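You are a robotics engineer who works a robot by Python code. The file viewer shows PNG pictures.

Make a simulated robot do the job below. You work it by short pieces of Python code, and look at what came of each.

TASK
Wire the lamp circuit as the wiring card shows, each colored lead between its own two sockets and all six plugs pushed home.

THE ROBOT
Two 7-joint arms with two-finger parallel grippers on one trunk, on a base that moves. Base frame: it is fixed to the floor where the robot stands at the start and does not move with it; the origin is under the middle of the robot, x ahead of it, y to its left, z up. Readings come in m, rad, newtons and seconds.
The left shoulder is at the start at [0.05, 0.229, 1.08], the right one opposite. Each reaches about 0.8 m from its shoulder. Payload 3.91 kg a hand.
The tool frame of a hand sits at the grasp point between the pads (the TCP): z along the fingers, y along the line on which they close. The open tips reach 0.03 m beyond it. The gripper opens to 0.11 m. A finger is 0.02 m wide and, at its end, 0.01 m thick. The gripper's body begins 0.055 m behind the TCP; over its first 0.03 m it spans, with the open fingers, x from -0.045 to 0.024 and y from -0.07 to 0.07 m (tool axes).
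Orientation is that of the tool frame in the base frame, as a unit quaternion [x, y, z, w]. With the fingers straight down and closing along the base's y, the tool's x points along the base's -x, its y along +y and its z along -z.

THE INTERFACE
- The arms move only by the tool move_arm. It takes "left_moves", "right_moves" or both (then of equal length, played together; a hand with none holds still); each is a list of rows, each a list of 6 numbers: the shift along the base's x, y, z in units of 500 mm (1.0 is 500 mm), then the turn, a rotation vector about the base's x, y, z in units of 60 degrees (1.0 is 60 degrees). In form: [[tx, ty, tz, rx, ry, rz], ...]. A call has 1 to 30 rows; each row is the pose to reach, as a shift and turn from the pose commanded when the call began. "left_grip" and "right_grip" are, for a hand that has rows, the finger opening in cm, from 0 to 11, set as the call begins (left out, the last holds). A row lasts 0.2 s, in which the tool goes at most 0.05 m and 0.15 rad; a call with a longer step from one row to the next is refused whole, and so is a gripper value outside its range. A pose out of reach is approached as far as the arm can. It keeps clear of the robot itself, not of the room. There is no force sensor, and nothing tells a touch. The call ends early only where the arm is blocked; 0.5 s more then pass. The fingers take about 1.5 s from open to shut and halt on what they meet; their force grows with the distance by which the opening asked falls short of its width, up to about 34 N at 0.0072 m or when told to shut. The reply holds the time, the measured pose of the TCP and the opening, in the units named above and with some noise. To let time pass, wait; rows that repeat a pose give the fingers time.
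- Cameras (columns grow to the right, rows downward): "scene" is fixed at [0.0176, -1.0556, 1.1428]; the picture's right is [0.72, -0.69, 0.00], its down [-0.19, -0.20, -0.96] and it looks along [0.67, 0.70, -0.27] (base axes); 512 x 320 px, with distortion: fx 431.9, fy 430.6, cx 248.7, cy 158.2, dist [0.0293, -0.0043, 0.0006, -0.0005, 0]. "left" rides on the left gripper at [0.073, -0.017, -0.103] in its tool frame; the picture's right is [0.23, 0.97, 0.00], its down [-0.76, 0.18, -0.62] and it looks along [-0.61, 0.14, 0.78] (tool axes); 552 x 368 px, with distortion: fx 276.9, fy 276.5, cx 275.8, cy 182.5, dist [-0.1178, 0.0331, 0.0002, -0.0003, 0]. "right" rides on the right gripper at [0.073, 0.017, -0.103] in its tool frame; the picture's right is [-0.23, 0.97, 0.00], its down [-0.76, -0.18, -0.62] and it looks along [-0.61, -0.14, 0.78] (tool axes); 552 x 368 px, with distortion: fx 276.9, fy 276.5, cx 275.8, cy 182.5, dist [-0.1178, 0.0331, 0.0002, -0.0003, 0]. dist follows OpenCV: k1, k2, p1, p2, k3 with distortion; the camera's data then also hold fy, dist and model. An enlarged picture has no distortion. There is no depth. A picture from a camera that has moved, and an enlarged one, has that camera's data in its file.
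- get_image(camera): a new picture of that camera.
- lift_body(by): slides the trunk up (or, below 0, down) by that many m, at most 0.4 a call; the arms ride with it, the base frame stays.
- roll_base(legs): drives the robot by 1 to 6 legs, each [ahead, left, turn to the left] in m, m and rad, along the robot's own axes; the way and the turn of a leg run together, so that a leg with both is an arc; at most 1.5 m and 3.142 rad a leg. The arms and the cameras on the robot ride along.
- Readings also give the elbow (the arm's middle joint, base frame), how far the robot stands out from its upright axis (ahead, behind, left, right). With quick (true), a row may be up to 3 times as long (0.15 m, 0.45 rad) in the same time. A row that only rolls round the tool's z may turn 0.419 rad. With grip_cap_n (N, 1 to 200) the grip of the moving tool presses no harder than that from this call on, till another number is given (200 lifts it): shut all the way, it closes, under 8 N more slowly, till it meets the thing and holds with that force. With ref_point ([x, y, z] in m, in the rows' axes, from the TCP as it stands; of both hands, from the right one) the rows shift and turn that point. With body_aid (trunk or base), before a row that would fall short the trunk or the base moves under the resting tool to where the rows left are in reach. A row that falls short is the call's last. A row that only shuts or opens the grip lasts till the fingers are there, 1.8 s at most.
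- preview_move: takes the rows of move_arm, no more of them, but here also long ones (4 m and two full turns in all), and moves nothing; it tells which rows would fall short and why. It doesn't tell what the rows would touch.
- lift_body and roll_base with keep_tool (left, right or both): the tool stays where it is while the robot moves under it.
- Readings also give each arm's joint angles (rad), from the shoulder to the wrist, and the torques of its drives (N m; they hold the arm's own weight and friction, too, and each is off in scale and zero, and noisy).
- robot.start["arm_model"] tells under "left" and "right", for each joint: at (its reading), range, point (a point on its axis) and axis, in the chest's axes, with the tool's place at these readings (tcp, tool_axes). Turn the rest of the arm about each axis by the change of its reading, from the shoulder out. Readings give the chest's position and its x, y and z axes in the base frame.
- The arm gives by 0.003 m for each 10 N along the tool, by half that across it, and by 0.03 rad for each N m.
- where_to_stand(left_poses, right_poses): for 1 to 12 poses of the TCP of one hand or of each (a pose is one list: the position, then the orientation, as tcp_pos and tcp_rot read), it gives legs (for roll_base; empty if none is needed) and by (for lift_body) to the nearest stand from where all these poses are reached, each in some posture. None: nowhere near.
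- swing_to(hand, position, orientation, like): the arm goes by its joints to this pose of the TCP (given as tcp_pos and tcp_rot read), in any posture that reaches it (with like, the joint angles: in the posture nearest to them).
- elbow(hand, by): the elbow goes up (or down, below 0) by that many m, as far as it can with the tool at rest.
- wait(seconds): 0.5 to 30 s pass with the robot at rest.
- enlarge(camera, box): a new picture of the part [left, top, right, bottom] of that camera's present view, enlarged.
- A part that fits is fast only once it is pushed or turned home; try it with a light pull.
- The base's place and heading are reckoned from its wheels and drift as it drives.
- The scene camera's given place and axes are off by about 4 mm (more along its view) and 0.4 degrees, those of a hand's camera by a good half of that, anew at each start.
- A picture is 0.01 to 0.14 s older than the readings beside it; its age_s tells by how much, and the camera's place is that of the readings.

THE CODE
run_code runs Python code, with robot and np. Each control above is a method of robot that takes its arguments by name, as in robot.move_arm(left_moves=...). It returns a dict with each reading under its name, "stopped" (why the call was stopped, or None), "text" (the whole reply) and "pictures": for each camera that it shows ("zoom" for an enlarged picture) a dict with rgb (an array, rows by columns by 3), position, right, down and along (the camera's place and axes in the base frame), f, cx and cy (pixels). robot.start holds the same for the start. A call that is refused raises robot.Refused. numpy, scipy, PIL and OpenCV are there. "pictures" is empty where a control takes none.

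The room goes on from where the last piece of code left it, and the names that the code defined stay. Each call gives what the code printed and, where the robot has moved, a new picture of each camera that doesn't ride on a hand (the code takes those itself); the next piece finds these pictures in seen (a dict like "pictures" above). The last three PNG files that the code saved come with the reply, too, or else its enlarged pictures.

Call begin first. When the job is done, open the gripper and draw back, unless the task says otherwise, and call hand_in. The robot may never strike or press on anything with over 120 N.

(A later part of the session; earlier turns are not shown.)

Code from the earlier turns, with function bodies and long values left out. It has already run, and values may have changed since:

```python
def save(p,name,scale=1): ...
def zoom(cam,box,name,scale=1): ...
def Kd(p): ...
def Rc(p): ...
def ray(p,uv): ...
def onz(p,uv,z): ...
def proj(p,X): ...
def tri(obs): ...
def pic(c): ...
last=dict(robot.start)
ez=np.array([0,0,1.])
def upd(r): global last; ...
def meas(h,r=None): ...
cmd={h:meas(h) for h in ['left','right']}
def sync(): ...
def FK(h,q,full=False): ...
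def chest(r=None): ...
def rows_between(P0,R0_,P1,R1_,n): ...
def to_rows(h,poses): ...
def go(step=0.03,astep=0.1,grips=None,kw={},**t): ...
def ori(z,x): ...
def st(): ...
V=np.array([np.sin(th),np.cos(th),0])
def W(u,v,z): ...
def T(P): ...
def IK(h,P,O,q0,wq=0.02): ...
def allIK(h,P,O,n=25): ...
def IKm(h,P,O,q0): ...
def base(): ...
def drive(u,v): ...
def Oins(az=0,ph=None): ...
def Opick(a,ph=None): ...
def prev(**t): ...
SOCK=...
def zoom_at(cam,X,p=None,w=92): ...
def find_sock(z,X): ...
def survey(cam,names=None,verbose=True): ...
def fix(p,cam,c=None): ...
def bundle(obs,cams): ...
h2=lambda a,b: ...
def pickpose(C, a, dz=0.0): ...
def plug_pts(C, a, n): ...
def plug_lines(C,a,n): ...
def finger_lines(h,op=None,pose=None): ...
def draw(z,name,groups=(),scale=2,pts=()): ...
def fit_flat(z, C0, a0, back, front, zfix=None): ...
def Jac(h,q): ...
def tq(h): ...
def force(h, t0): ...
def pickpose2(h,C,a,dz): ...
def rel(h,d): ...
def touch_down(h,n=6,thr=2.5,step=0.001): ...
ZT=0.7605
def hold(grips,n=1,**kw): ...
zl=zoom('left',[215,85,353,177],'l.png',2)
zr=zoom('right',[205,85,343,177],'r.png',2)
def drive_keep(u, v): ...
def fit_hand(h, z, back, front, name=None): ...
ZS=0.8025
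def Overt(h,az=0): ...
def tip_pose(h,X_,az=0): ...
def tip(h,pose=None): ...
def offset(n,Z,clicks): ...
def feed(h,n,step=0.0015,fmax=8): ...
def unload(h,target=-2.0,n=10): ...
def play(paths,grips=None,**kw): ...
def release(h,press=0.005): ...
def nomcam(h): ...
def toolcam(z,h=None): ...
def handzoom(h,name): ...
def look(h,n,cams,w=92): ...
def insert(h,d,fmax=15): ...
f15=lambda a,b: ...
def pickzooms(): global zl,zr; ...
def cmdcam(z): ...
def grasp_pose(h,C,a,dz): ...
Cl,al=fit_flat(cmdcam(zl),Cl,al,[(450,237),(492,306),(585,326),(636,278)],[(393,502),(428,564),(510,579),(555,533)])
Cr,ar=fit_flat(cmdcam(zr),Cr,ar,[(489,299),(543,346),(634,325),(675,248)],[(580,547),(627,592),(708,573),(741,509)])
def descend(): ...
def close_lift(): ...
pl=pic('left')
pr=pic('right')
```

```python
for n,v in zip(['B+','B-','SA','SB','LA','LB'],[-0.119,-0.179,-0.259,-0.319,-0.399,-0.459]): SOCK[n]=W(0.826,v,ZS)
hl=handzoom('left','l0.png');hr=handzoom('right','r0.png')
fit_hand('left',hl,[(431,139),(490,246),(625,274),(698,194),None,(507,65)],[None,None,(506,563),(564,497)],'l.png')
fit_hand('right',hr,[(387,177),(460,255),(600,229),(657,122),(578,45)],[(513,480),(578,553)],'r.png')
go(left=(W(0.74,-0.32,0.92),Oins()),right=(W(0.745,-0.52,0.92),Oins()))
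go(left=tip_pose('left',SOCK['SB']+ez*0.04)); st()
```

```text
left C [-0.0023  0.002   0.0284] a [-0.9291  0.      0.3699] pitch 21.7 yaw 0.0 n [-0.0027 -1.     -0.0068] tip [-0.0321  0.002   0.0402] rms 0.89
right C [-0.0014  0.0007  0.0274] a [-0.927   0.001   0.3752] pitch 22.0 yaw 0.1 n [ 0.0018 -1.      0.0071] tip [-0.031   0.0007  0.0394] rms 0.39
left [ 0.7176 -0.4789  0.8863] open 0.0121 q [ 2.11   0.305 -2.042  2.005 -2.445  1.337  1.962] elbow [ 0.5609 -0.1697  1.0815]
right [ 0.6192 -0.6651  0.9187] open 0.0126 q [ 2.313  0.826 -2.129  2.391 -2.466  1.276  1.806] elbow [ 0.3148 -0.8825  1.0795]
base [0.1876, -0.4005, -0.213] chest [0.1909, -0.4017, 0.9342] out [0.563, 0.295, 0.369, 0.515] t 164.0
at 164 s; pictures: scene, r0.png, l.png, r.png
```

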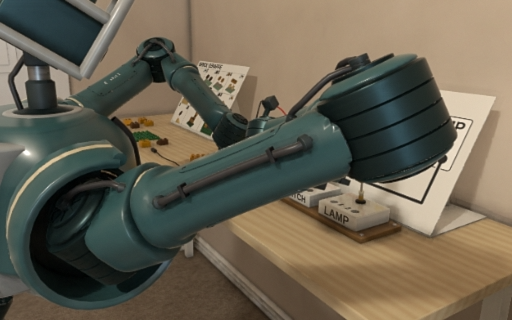

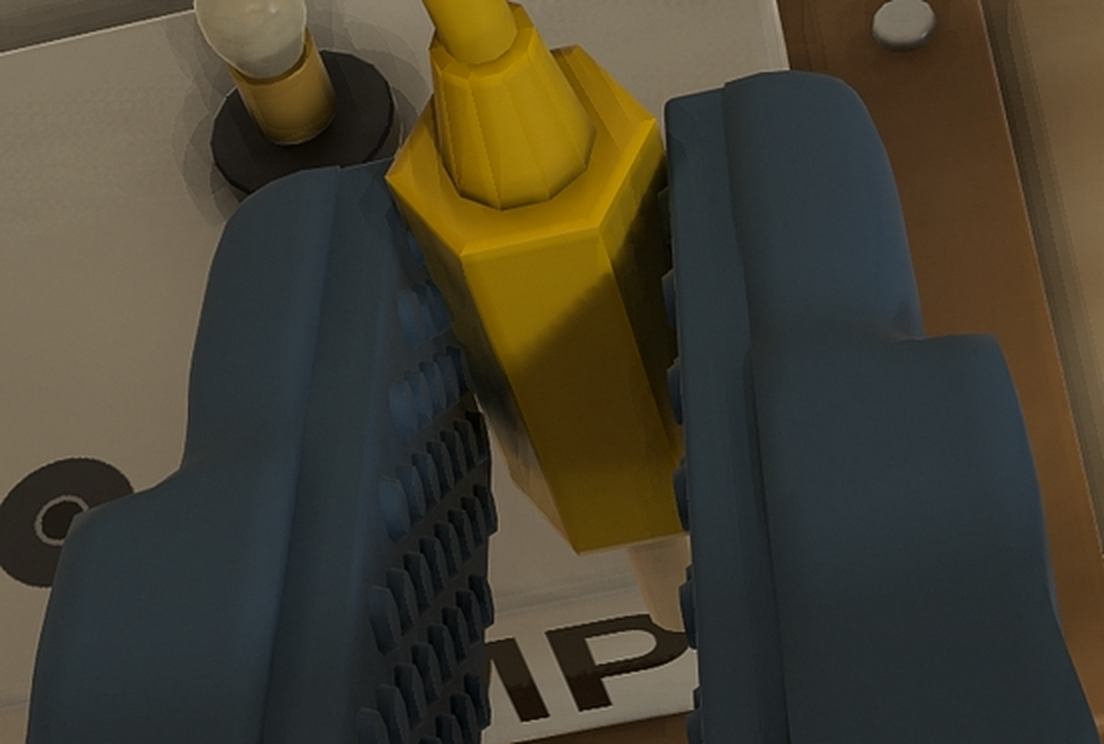

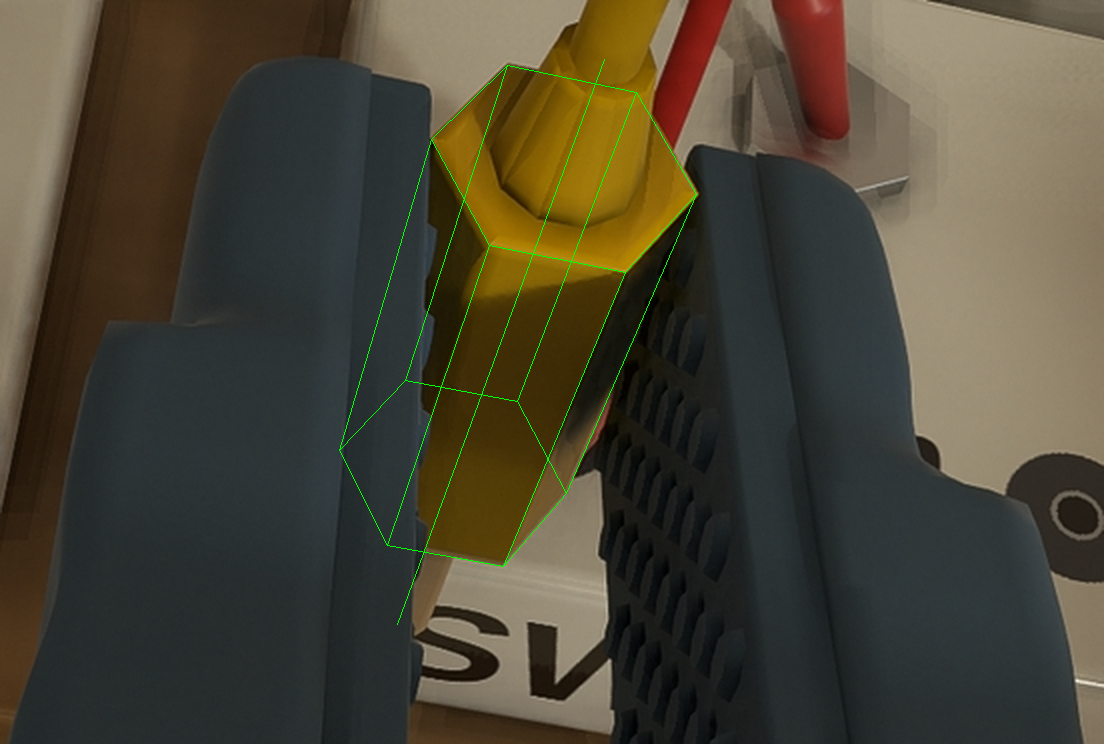

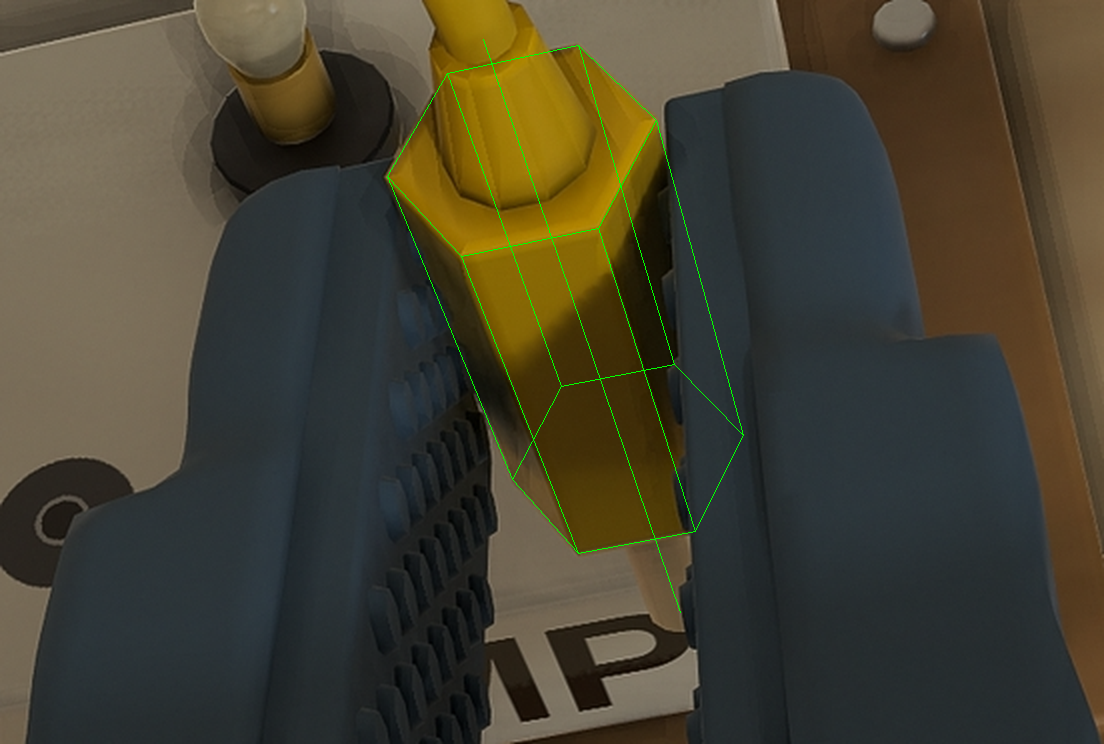

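```python
go(left=tip_pose('left',SOCK['SB']+ez*0.012),right=(W(0.755,-0.52,0.90),Oins()),step=0.015)
go(left=tip_pose('left',SOCK['SB']+ez*0.005),step=0.005); upd(robot.wait(seconds=0.5))
print(T(tip('left')),T(SOCK['SB']))
Z=look('left','SB',['left','right'])
```

```text
[ 0.8271 -0.3184  0.808 ] [ 0.826  -0.319   0.8025]
own tip px [560. 397.]
at 166 s; pictures: scene, left_z.png, right_z.png
```

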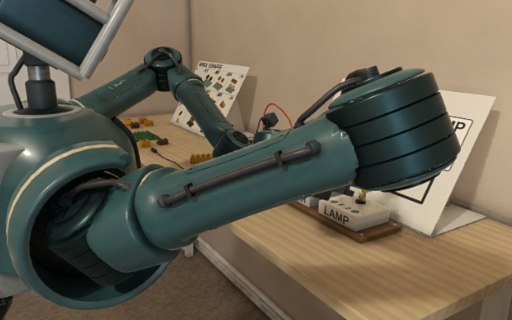

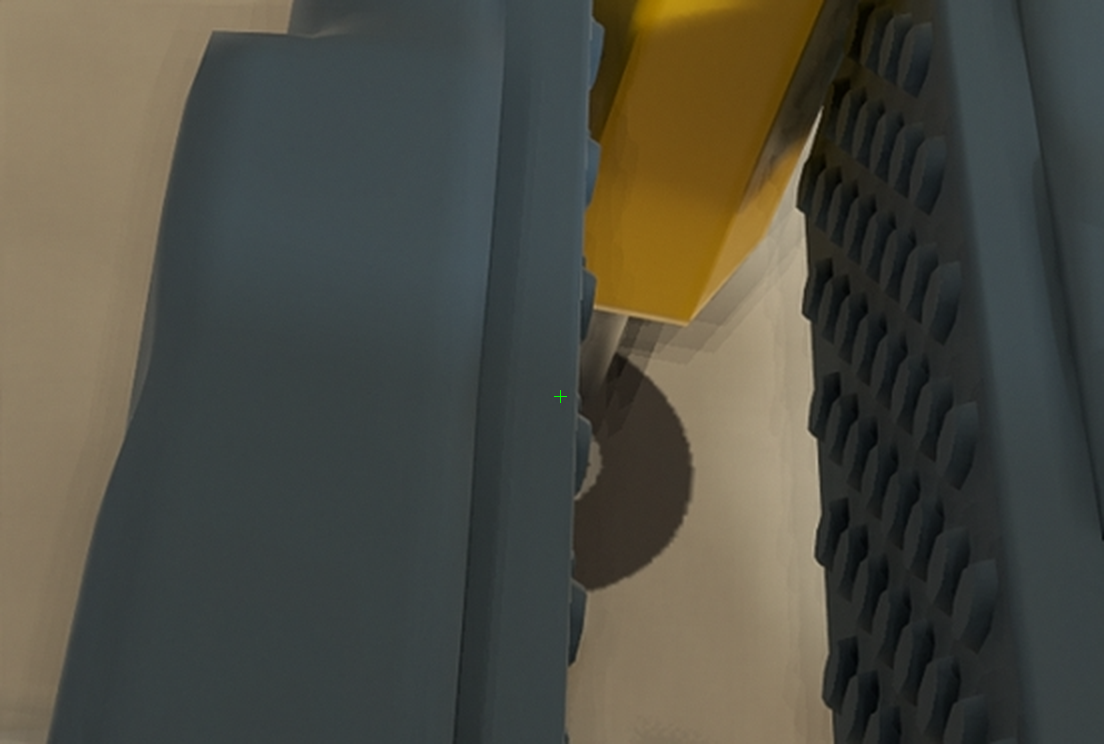

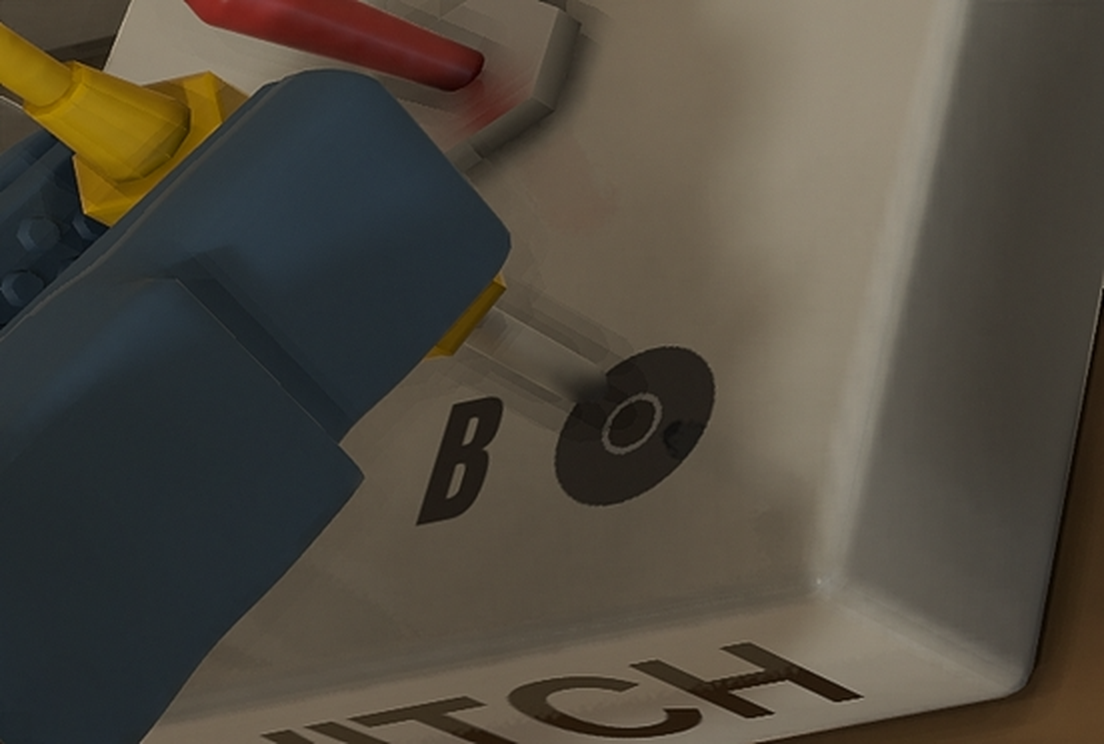

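```python
d=offset('SB',Z,{'left':((560,397),(554,461)),'right':((598,392),(632,423))})
go(left=rel('left',-d+ez*0.002)); upd(robot.wait(seconds=0.5))
Z=look('left','SB',['left','right'])
```

```text
tip - socket (u,v,z) mm [1.66 0.56 4.04] res [-0.05  0.21 -0.05 -0.37]
own tip px [548. 422.]
at 167 s; pictures: scene, left_z.png, right_z.png
```

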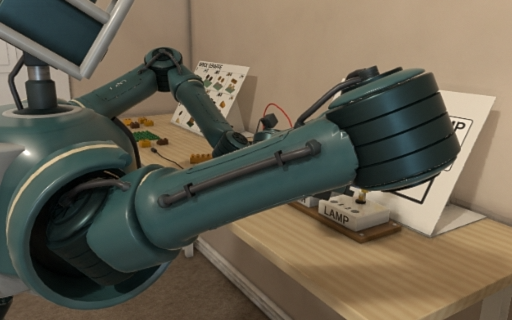

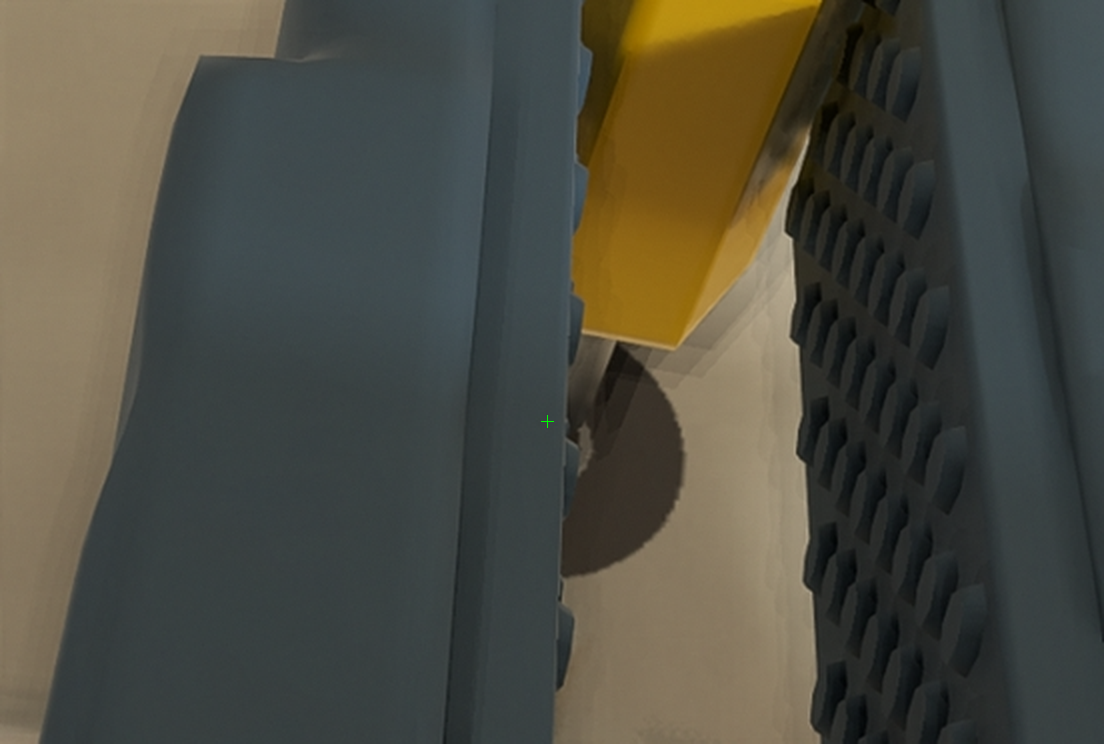

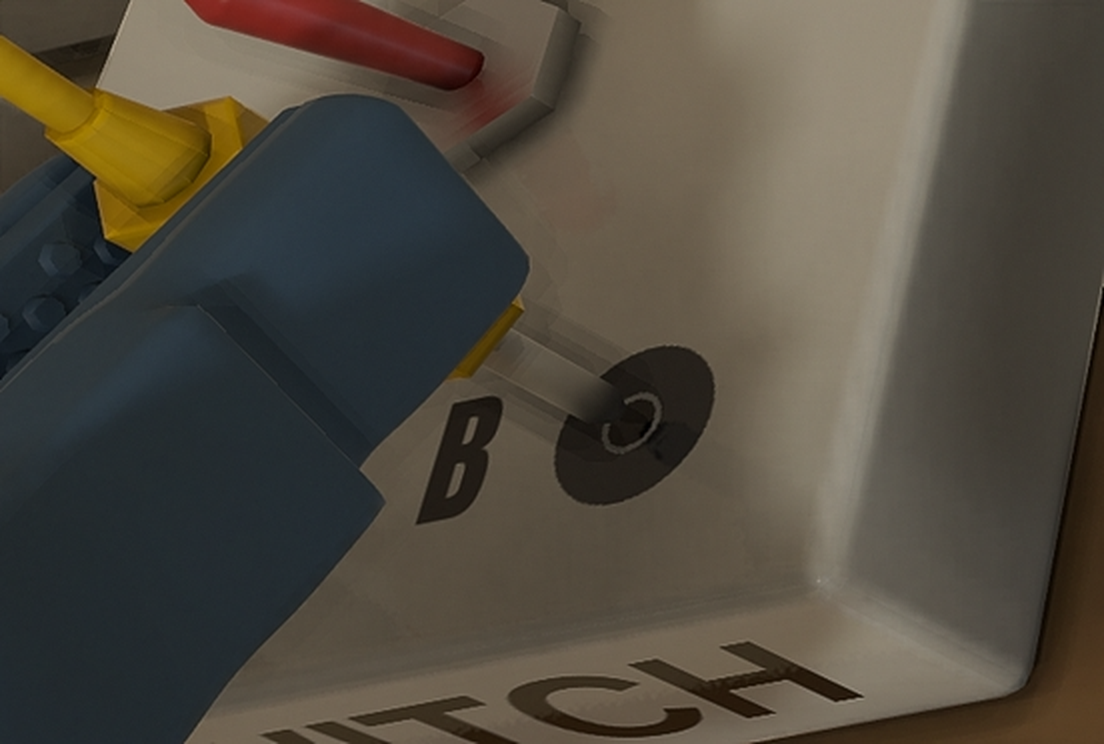

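```python
d=offset('SB',Z,{'left':((548,422),(544,445)),'right':((617,413),(632,423))})
ok=insert('left',d)
Z=look('left','SB',['left','right'])
```

```text
tip - socket (u,v,z) mm [0.37 0.15 1.79] res [-0.04  0.16 -0.04 -0.29]
cmd 1.5 depth 1.7 F [-0.3  0.4  0.6] 0.0121
cmd 3.0 depth 3.1 F [ 2.2 -0.6 -0.7] 0.0121
cmd 4.5 depth 3.0 F [0.  2.1 2.4] 0.0121
cmd 6.0 depth 6.1 F [2.7 1.4 1. ] 0.0121
cmd 7.5 depth 6.3 F [0.8 2.5 2.6] 0.0121
cmd 9.0 depth 6.7 F [1.9 1.1 3.2] 0.0121
cmd 10.5 depth 7.5 F [2.  1.2 3.6] 0.0121
cmd 12.0 depth 10.0 F [0.9 0.7 3.1] 0.0121
cmd 13.5 depth 12.8 F [ 2.7 -0.   2.4] 0.0121
cmd 15.0 depth 13.3 F [2.  0.3 4. ] 0.0121
cmd 16.5 depth 14.5 F [ 1.1 -0.9  5.6] 0.0121
cmd 18.0 depth 15.8 F [0.6 0.6 8. ] 0.0121
cmd 19.5 depth 16.3 F [-1.7  1.   8.9] 0.0121
cmd 21.0 depth 17.6 F [2.7 0.6 7. ] 0.0121
cmd 22.5 depth 19.2 F [-0.8  0.5  7.5] 0.0121
cmd 24.0 depth 19.5 F [1.8 0.6 8. ] 0.0121
cmd 25.5 depth 19.2 F [ 0.4 -0.3 10.1] 0.0121
cmd 27.0 depth 19.3 F [-2.3  1.3 14. ] 0.0121
cmd 28.5 depth 19.2 F [ 1.5 -0.1 15.4] 0.0121
own tip px [464. 650.]
at 177 s; pictures: scene, left_z.png, right_z.png
```

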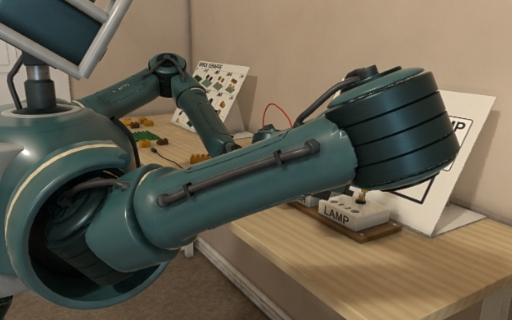

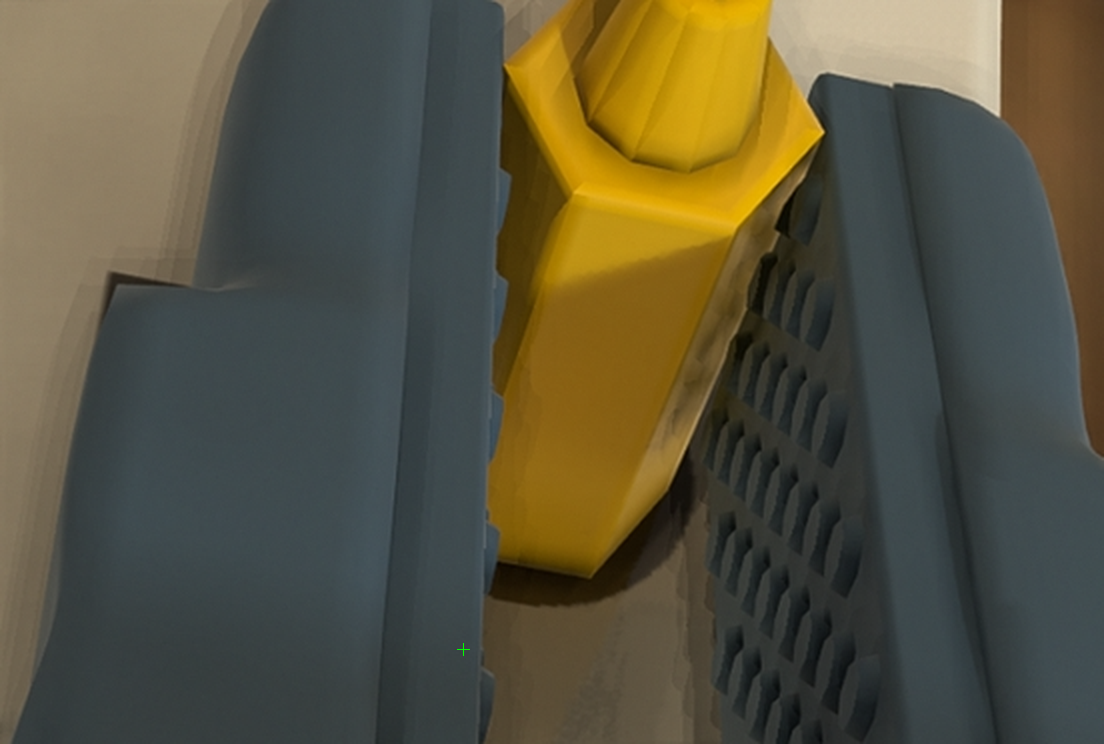

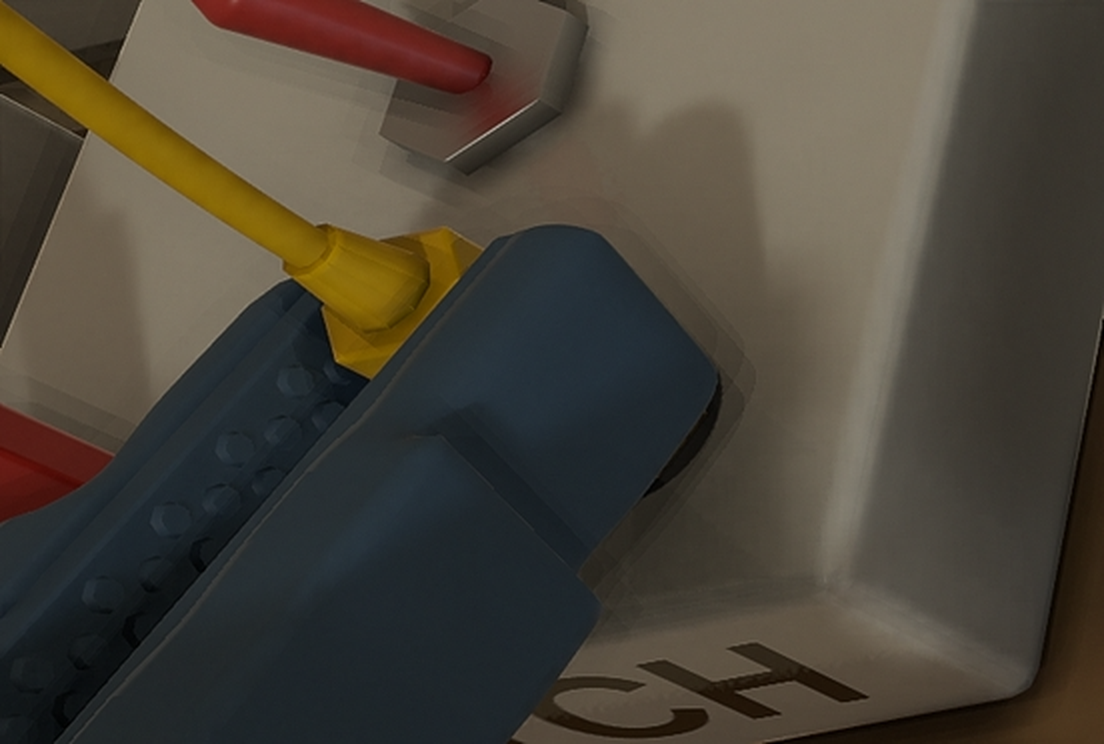

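```python
unload('left',-2); release('left',0.005)
go(left=(W(0.735,-0.31,0.865),Oins()))
go(left=(W(0.74,-0.21,0.875),Oins(-5)))
go(right=(W(0.755,-0.41,0.90),Oins()))
go(right=tip_pose('right',SOCK['LA']+ez*0.04))
go(right=tip_pose('right',SOCK['LA']+ez*0.012),step=0.015)
go(right=tip_pose('right',SOCK['LA']+ez*0.005),step=0.005); upd(robot.wait(seconds=0.5)); st()
Z=look('right','LA',['right','left','scene'])
```

```text
left cmd mm 25.5 tip-z -17.0 F [ 1.7 -0.5 11.9]
left cmd mm 22.5 tip-z -17.2 F [ 2.3 -0.8  5.7]
left cmd mm 19.8 tip-z -17.1 F [ 3.  -2.3  0.4]
left cmd mm 19.0 tip-z -17.1 F [ 3.2 -2.  -2.2]
F [1.4 0.2 7.1]
F [ 2.1 -2.2  3.2]
left [ 0.6797 -0.36    0.875 ] open 0.0285 q [ 2.215  0.745 -2.201  2.412 -2.651  1.251  1.925] elbow [ 0.52   -0.0345  1.071 ]
right [ 0.7005 -0.5583  0.8506] open 0.0126 q [ 2.018  0.337 -2.075  2.037 -2.56   1.363  2.009] elbow [ 0.4426 -0.7759  1.0552]
base [0.1876, -0.4005, -0.213] chest [0.1911, -0.4011, 0.9354] out [0.562, 0.295, 0.498, 0.379] t 188.9
own tip px [573. 394.]
at 189 s; pictures: scene, right_z.png, left_z.png, scene_z.png
```

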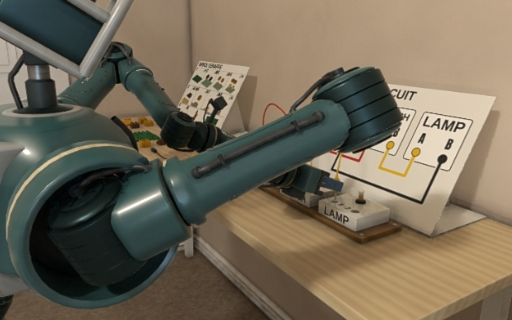

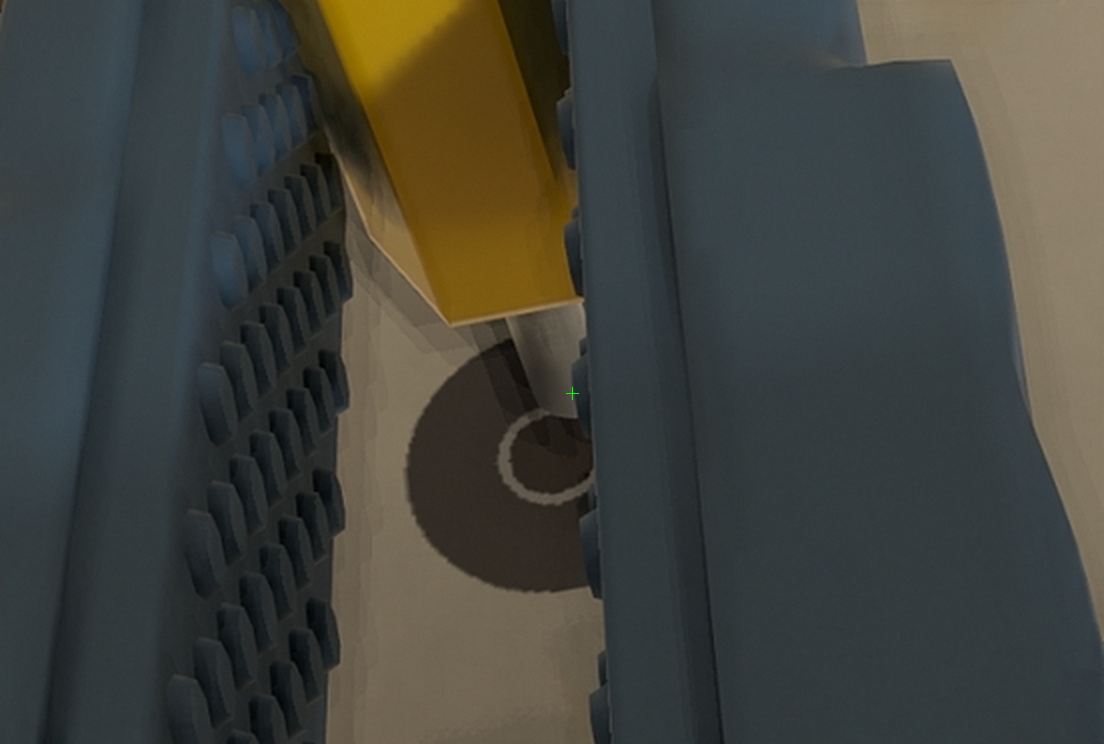

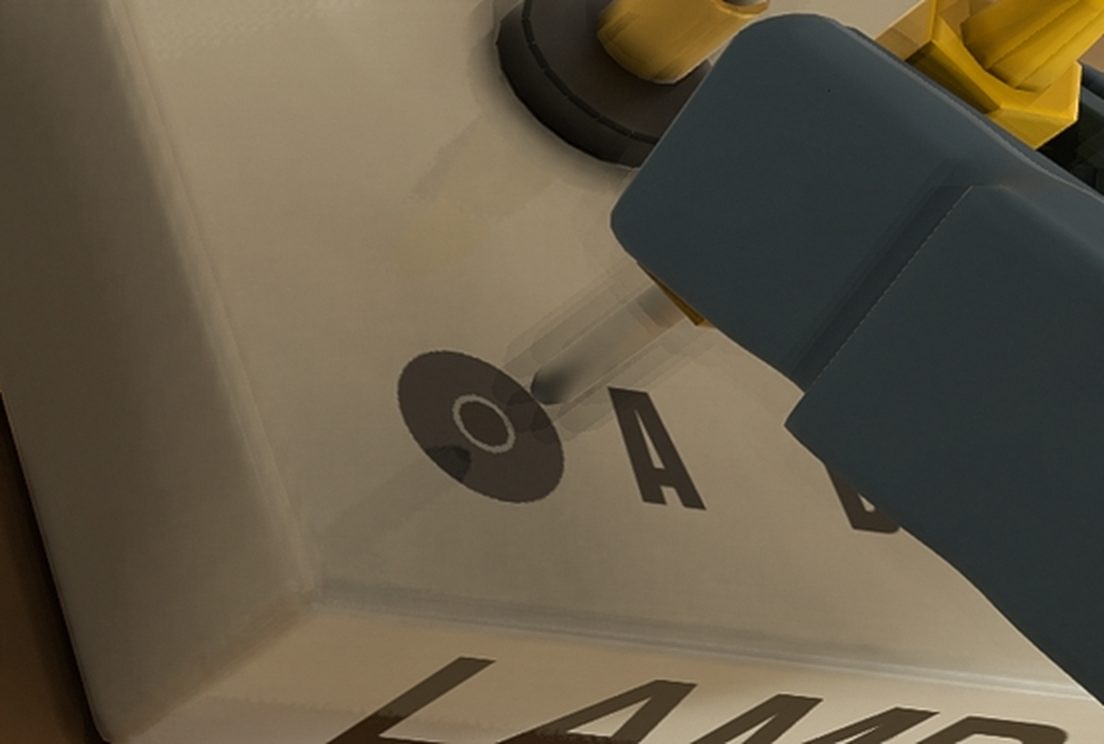

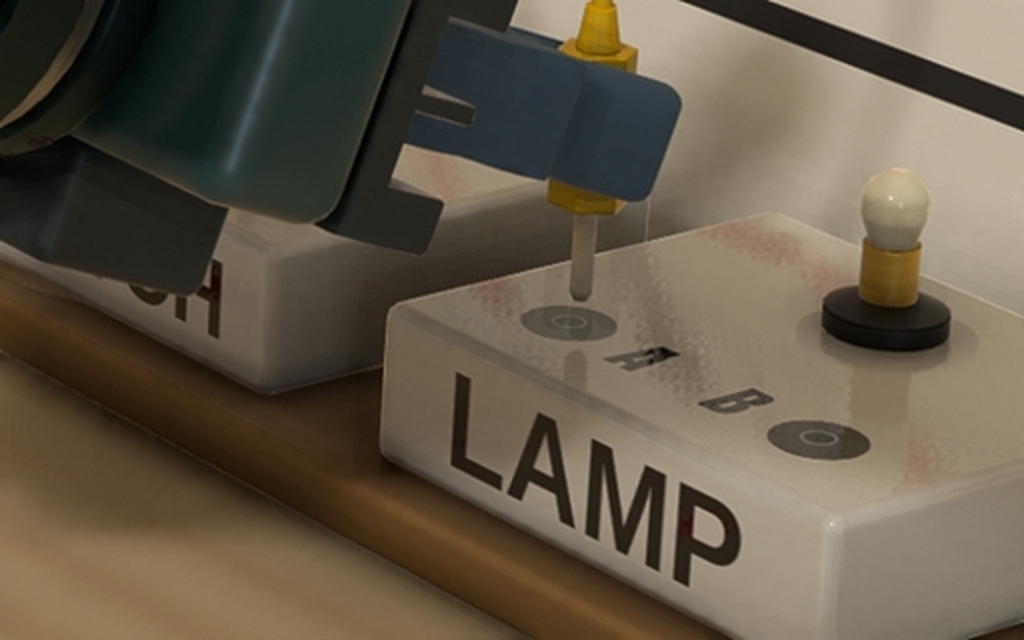

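```python
d=offset('LA',Z,{'right':((573,394),(548,456)),'left':((541,392),(484,424)),'scene':((581,299),(569,322))})
go(right=rel('right',-d+ez*0.002)); upd(robot.wait(seconds=0.5))
Z=look('right','LA',['right','left','scene'])
```

```text
tip - socket (u,v,z) mm [ 0.6  -2.21  4.89] res [-0.61  0.5   0.48 -0.06  0.56  0.13]
own tip px [549. 436.]
at 190 s; pictures: scene, right_z.png, left_z.png, scene_z.png
```

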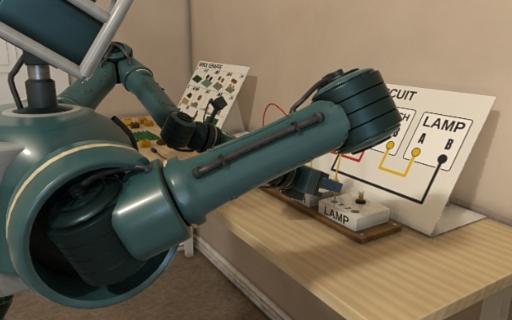

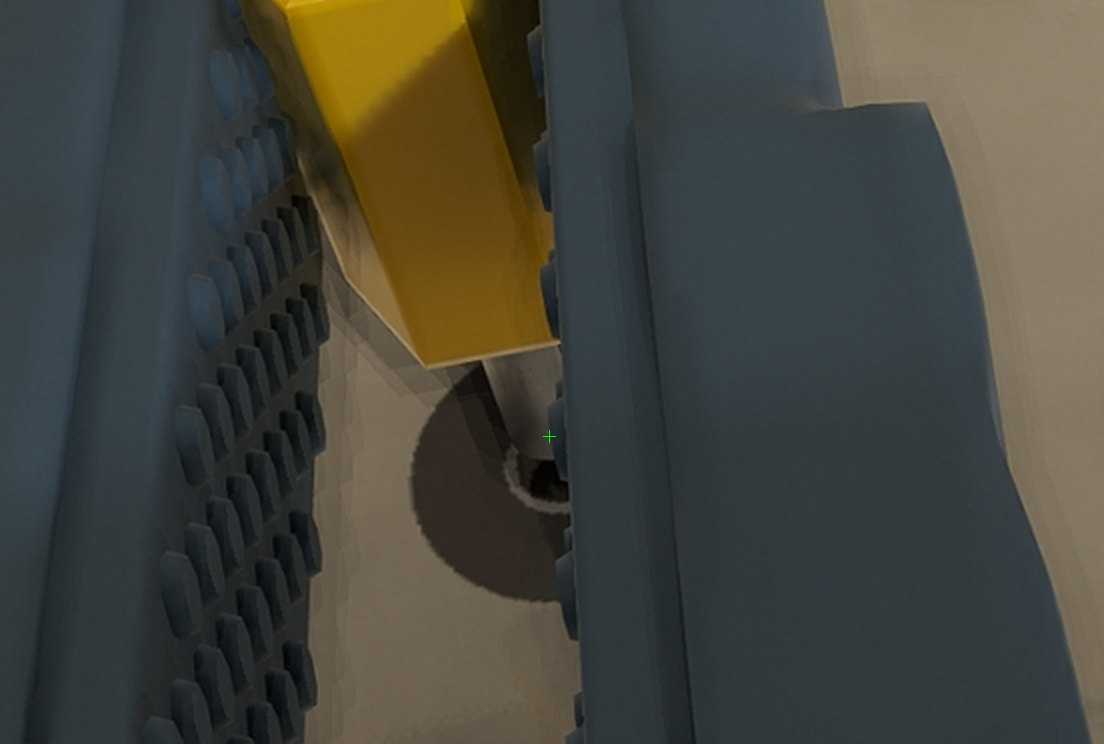

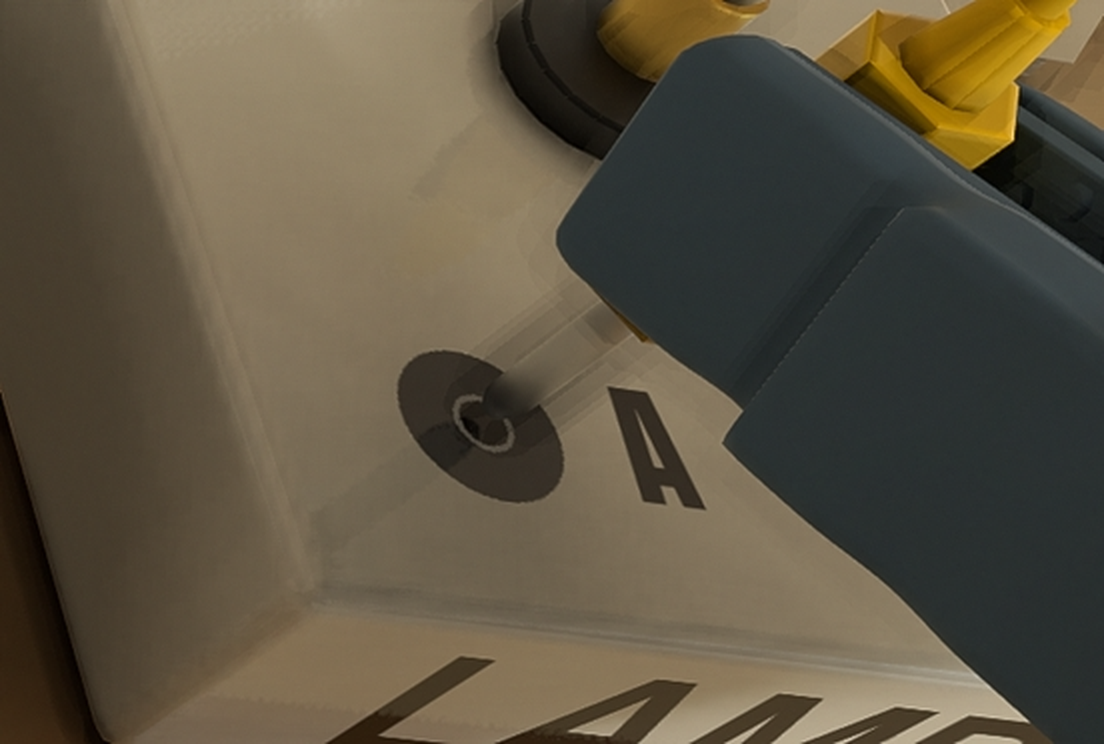

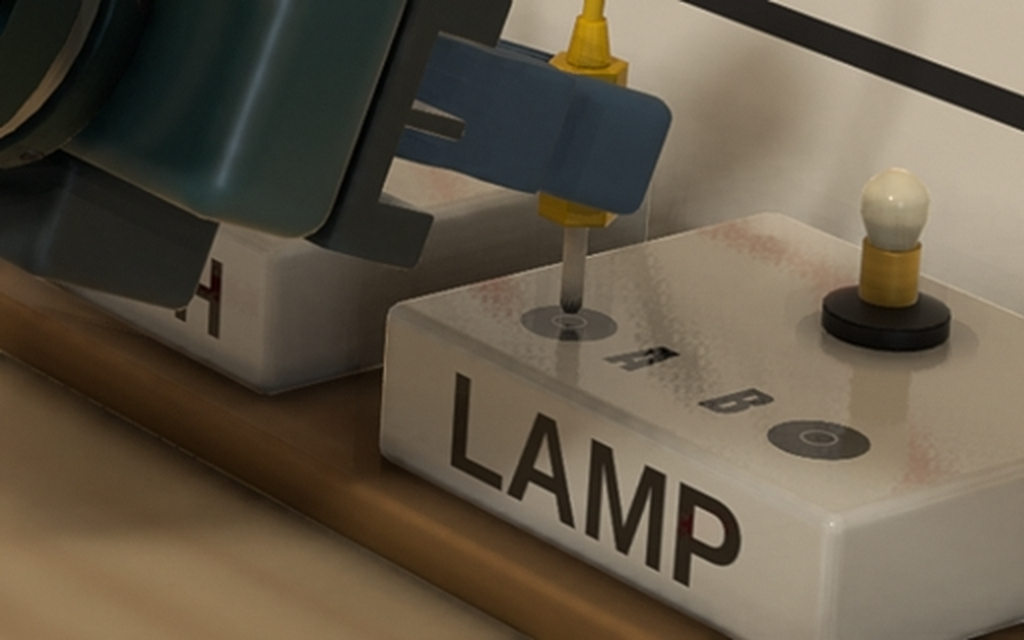

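```python
d=offset('LA',Z,{'right':((549,436),(554,465)),'left':((496,408),(484,424)),'scene':((571,311),(569,322))})
ok=insert('right',d)
Z=look('right','LA',['scene'])
```

```text
tip - socket (u,v,z) mm [0.54 0.02 1.92] res [-0.6   0.69  0.45 -0.14  0.69  0.04]
cmd 1.5 depth 0.9 F [-0.5 -0.1  0.2] 0.0126
cmd 3.0 depth 1.8 F [-0.8 -0.7  0.7] 0.0126
cmd 4.5 depth 4.0 F [-0.6 -0.3  0.5] 0.0126
cmd 6.0 depth 5.4 F [ 0.3 -0.6  0.8] 0.0126
cmd 7.5 depth 5.0 F [ 0.8 -0.2  2.3] 0.0126
cmd 9.0 depth 6.0 F [ 0.7 -0.2  3.5] 0.0126
cmd 10.5 depth 9.5 F [ 0.6 -0.2  2.6] 0.0126
cmd 12.0 depth 11.0 F [1.1 0.1 2.4] 0.0126
cmd 13.5 depth 11.2 F [0.8 0.  2.7] 0.0126
cmd 15.0 depth 11.3 F [ 0.7 -0.5  4.1] 0.0126
cmd 16.5 depth 13.6 F [ 0.8 -0.9  5.5] 0.0126
cmd 18.0 depth 13.0 F [ 0.  -1.3  7.4] 0.0126
cmd 19.5 depth 14.1 F [ 0.1 -1.4  8.9] 0.0126
cmd 21.0 depth 16.4 F [-0.6 -1.6  8.3] 0.0126
cmd 22.5 depth 16.6 F [ 0.8 -1.1  7.4] 0.0126
cmd 24.0 depth 17.1 F [ 0.5 -1.1  9.4] 0.0126
cmd 25.5 depth 18.0 F [-0.6 -1.7 12.1] 0.0126
cmd 27.0 depth 18.1 F [-0.5 -2.  15.2] 0.0126
at 199 s; pictures: scene, scene_z.png
```

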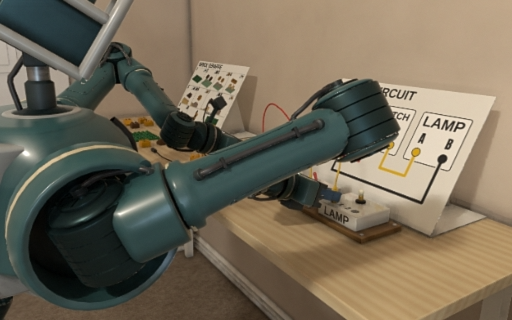

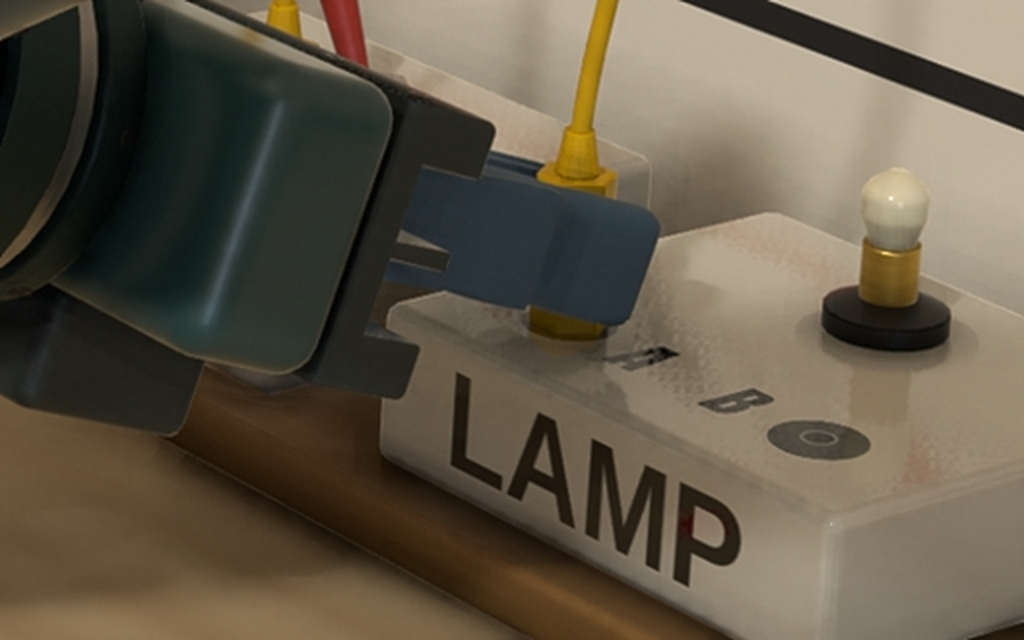

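```python
feed('right',1); unload('right',-2); release('right',0.005)
go(right=(W(0.73,-0.43,0.875),Oins()))
go(left=(W(0.70,-0.19,0.91),Oins(0,np.radians(45))),right=(W(0.70,-0.51,0.91),Oins(0,np.radians(45))))
save(pic('right'),'r.png',1.5);save(pic('left'),'l.png',1.5)
go(left=(W(0.67,-0.13,0.92),Opick(V)),right=(W(0.67,-0.57,0.92),Opick(-V))); st()
```

```text
right cmd mm 28.5 tip-z -18.4 F [-0.3 -2.4 16.8] 0.0126
right cmd mm 25.5 tip-z -18.3 F [ 1.8 -1.4 12.9]
right cmd mm 22.5 tip-z -18.4 F [-0.  -2.7  8.2]
right cmd mm 19.5 tip-z -18.3 F [ 0.7 -2.3  2.6]
right cmd mm 17.9 tip-z -18.4 F [ 4.1 -0.9 -1.4]
F [-0.2 -2.2  9. ]
F [ 2.9 -0.5  2.9]
left [ 0.629  -0.2685  0.9199] open 0.0285 q [ 2.365  0.646 -2.028  1.869 -1.155  1.81  -0.545] elbow [ 0.5055 -0.057   1.1129]
right [ 0.5358 -0.6967  0.9188] open 0.0277 q [ 2.34   0.651 -1.993  1.878 -1.168  1.827 -0.515] elbow [ 0.3416 -0.844   1.1058]
base [0.1876, -0.4005, -0.213] chest [0.1912, -0.4011, 0.9348] out [0.457, 0.295, 0.47, 0.471] t 211.9
at 212 s; pictures: scene, r.png, l.png
```

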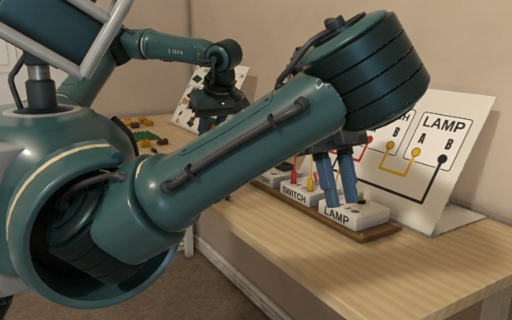

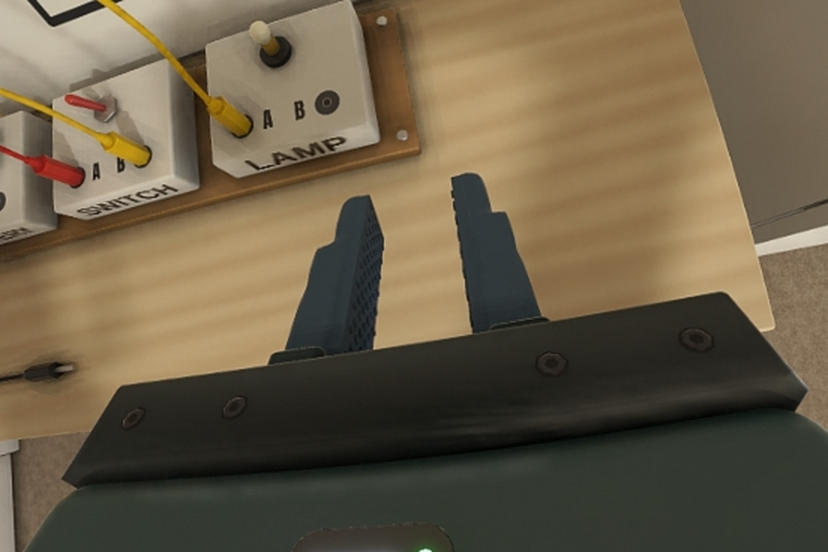

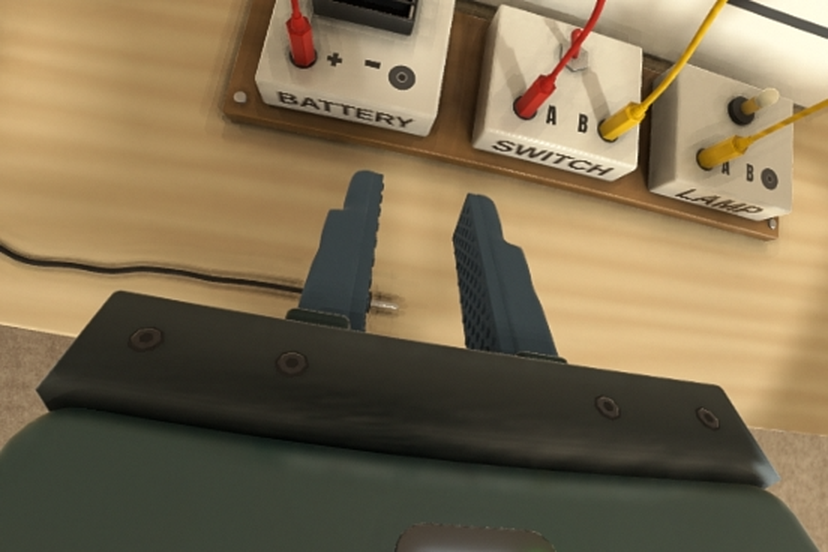

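```python
drive_keep(0.25,0.07)
go(left=(W(0.69,0.26,0.90),Opick(V)),right=(W(0.69,-0.12,0.90),Opick(-V)),grips={'left':3.0,'right':3.0}); upd(robot.wait(seconds=0.5))
pl=pic('left');pr=pic('right');save(pl,'l.png',1.5);save(pr,'r.png',1.5)
```

```text
left [0.6992 0.1524 0.92  ] open 0.0285 q [ 2.367  0.646 -2.028  1.869 -1.155  1.81  -0.541] elbow [0.5758 0.3632 1.1141]
right [ 0.6046 -0.2768  0.9181] open 0.0277 q [ 2.34   0.653 -1.993  1.876 -1.168  1.827 -0.513] elbow [ 0.4118 -0.42    1.1067]
base [0.2609, 0.0208, -0.211] chest [0.2611, 0.0204, 0.934] out [0.457, 0.295, 0.47, 0.471] t 216.7
base uv [0.2508 0.0749 0.    ]
at 219 s; pictures: scene, l.png, r.png
```

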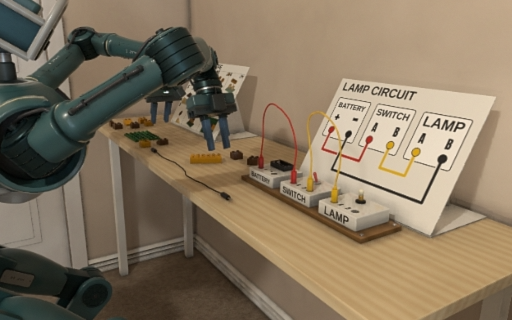

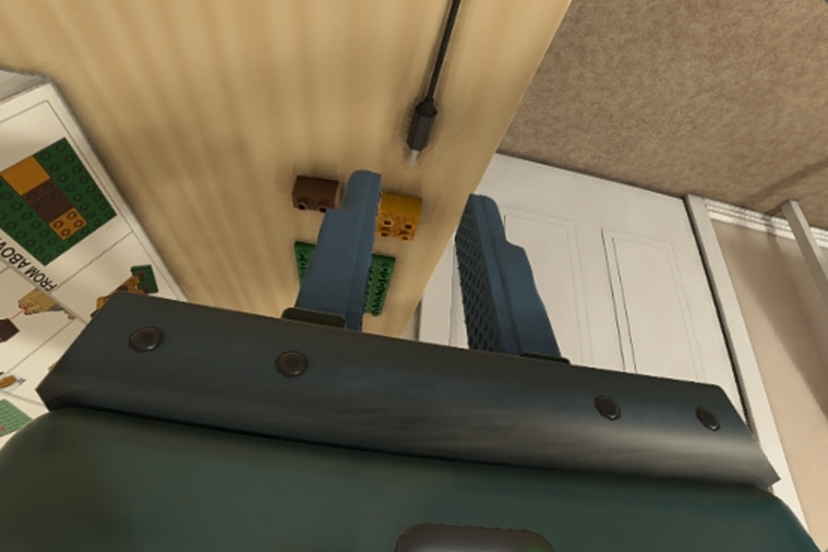

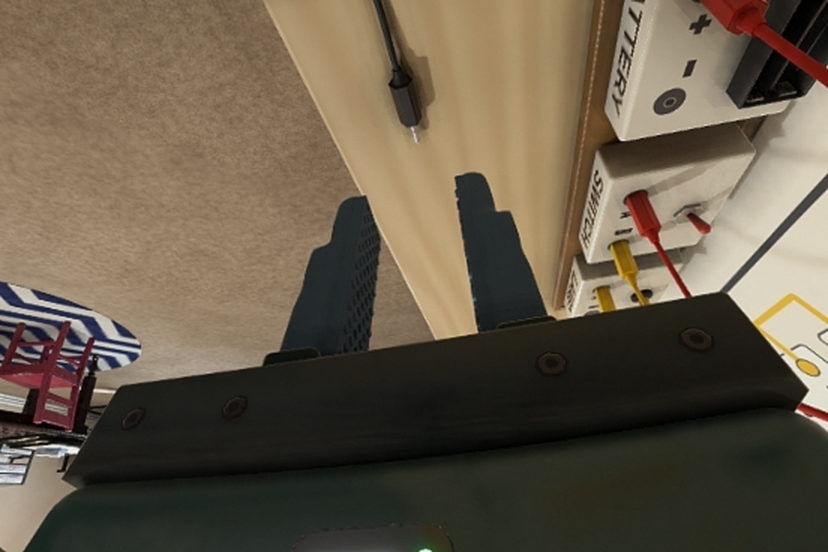

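```python
Cl=onz(pl,f15(422,124),0.7665);Cr=onz(pr,f15(406,100),0.7665);al=V;ar=-V;print(T(Cl),T(Cr),'brick',T(onz(pl,f15(400,197),ZT)))
go(left=grasp_pose('left',Cl,al,0.06),right=grasp_pose('right',Cr,ar,0.06))
go(left=grasp_pose('left',Cl,al,0.03),right=grasp_pose('right',Cr,ar,0.03),step=0.015); upd(robot.wait(seconds=0.5)); st()
pickzooms()
def bright(z,name,g=0.55):
    q=dict(z); q['rgb']=(255*(z['rgb']/255.)**g).astype(np.uint8); save(q,name,2)
bright(zl,'l.png');bright(zr,'r.png')
```

```text
[0.6822 0.3208 0.7665] [ 0.6883 -0.1646  0.7665] brick [0.6821 0.3984 0.7605]
left [0.7325 0.1583 0.822 ] open 0.0303 q [ 2.173  0.649 -2.129  1.874 -1.347  1.625 -0.52 ] elbow [0.6084 0.3574 1.0737]
right [ 0.6406 -0.2932  0.8228] open 0.03 q [ 2.145  0.634 -2.091  1.852 -1.356  1.648 -0.511] elbow [ 0.4455 -0.4268  1.068 ]
base [0.261, 0.0208, -0.211] chest [0.2612, 0.0204, 0.9343] out [0.493, 0.295, 0.473, 0.469] t 220.9
at 221 s; pictures: scene, l.png, r.png
```

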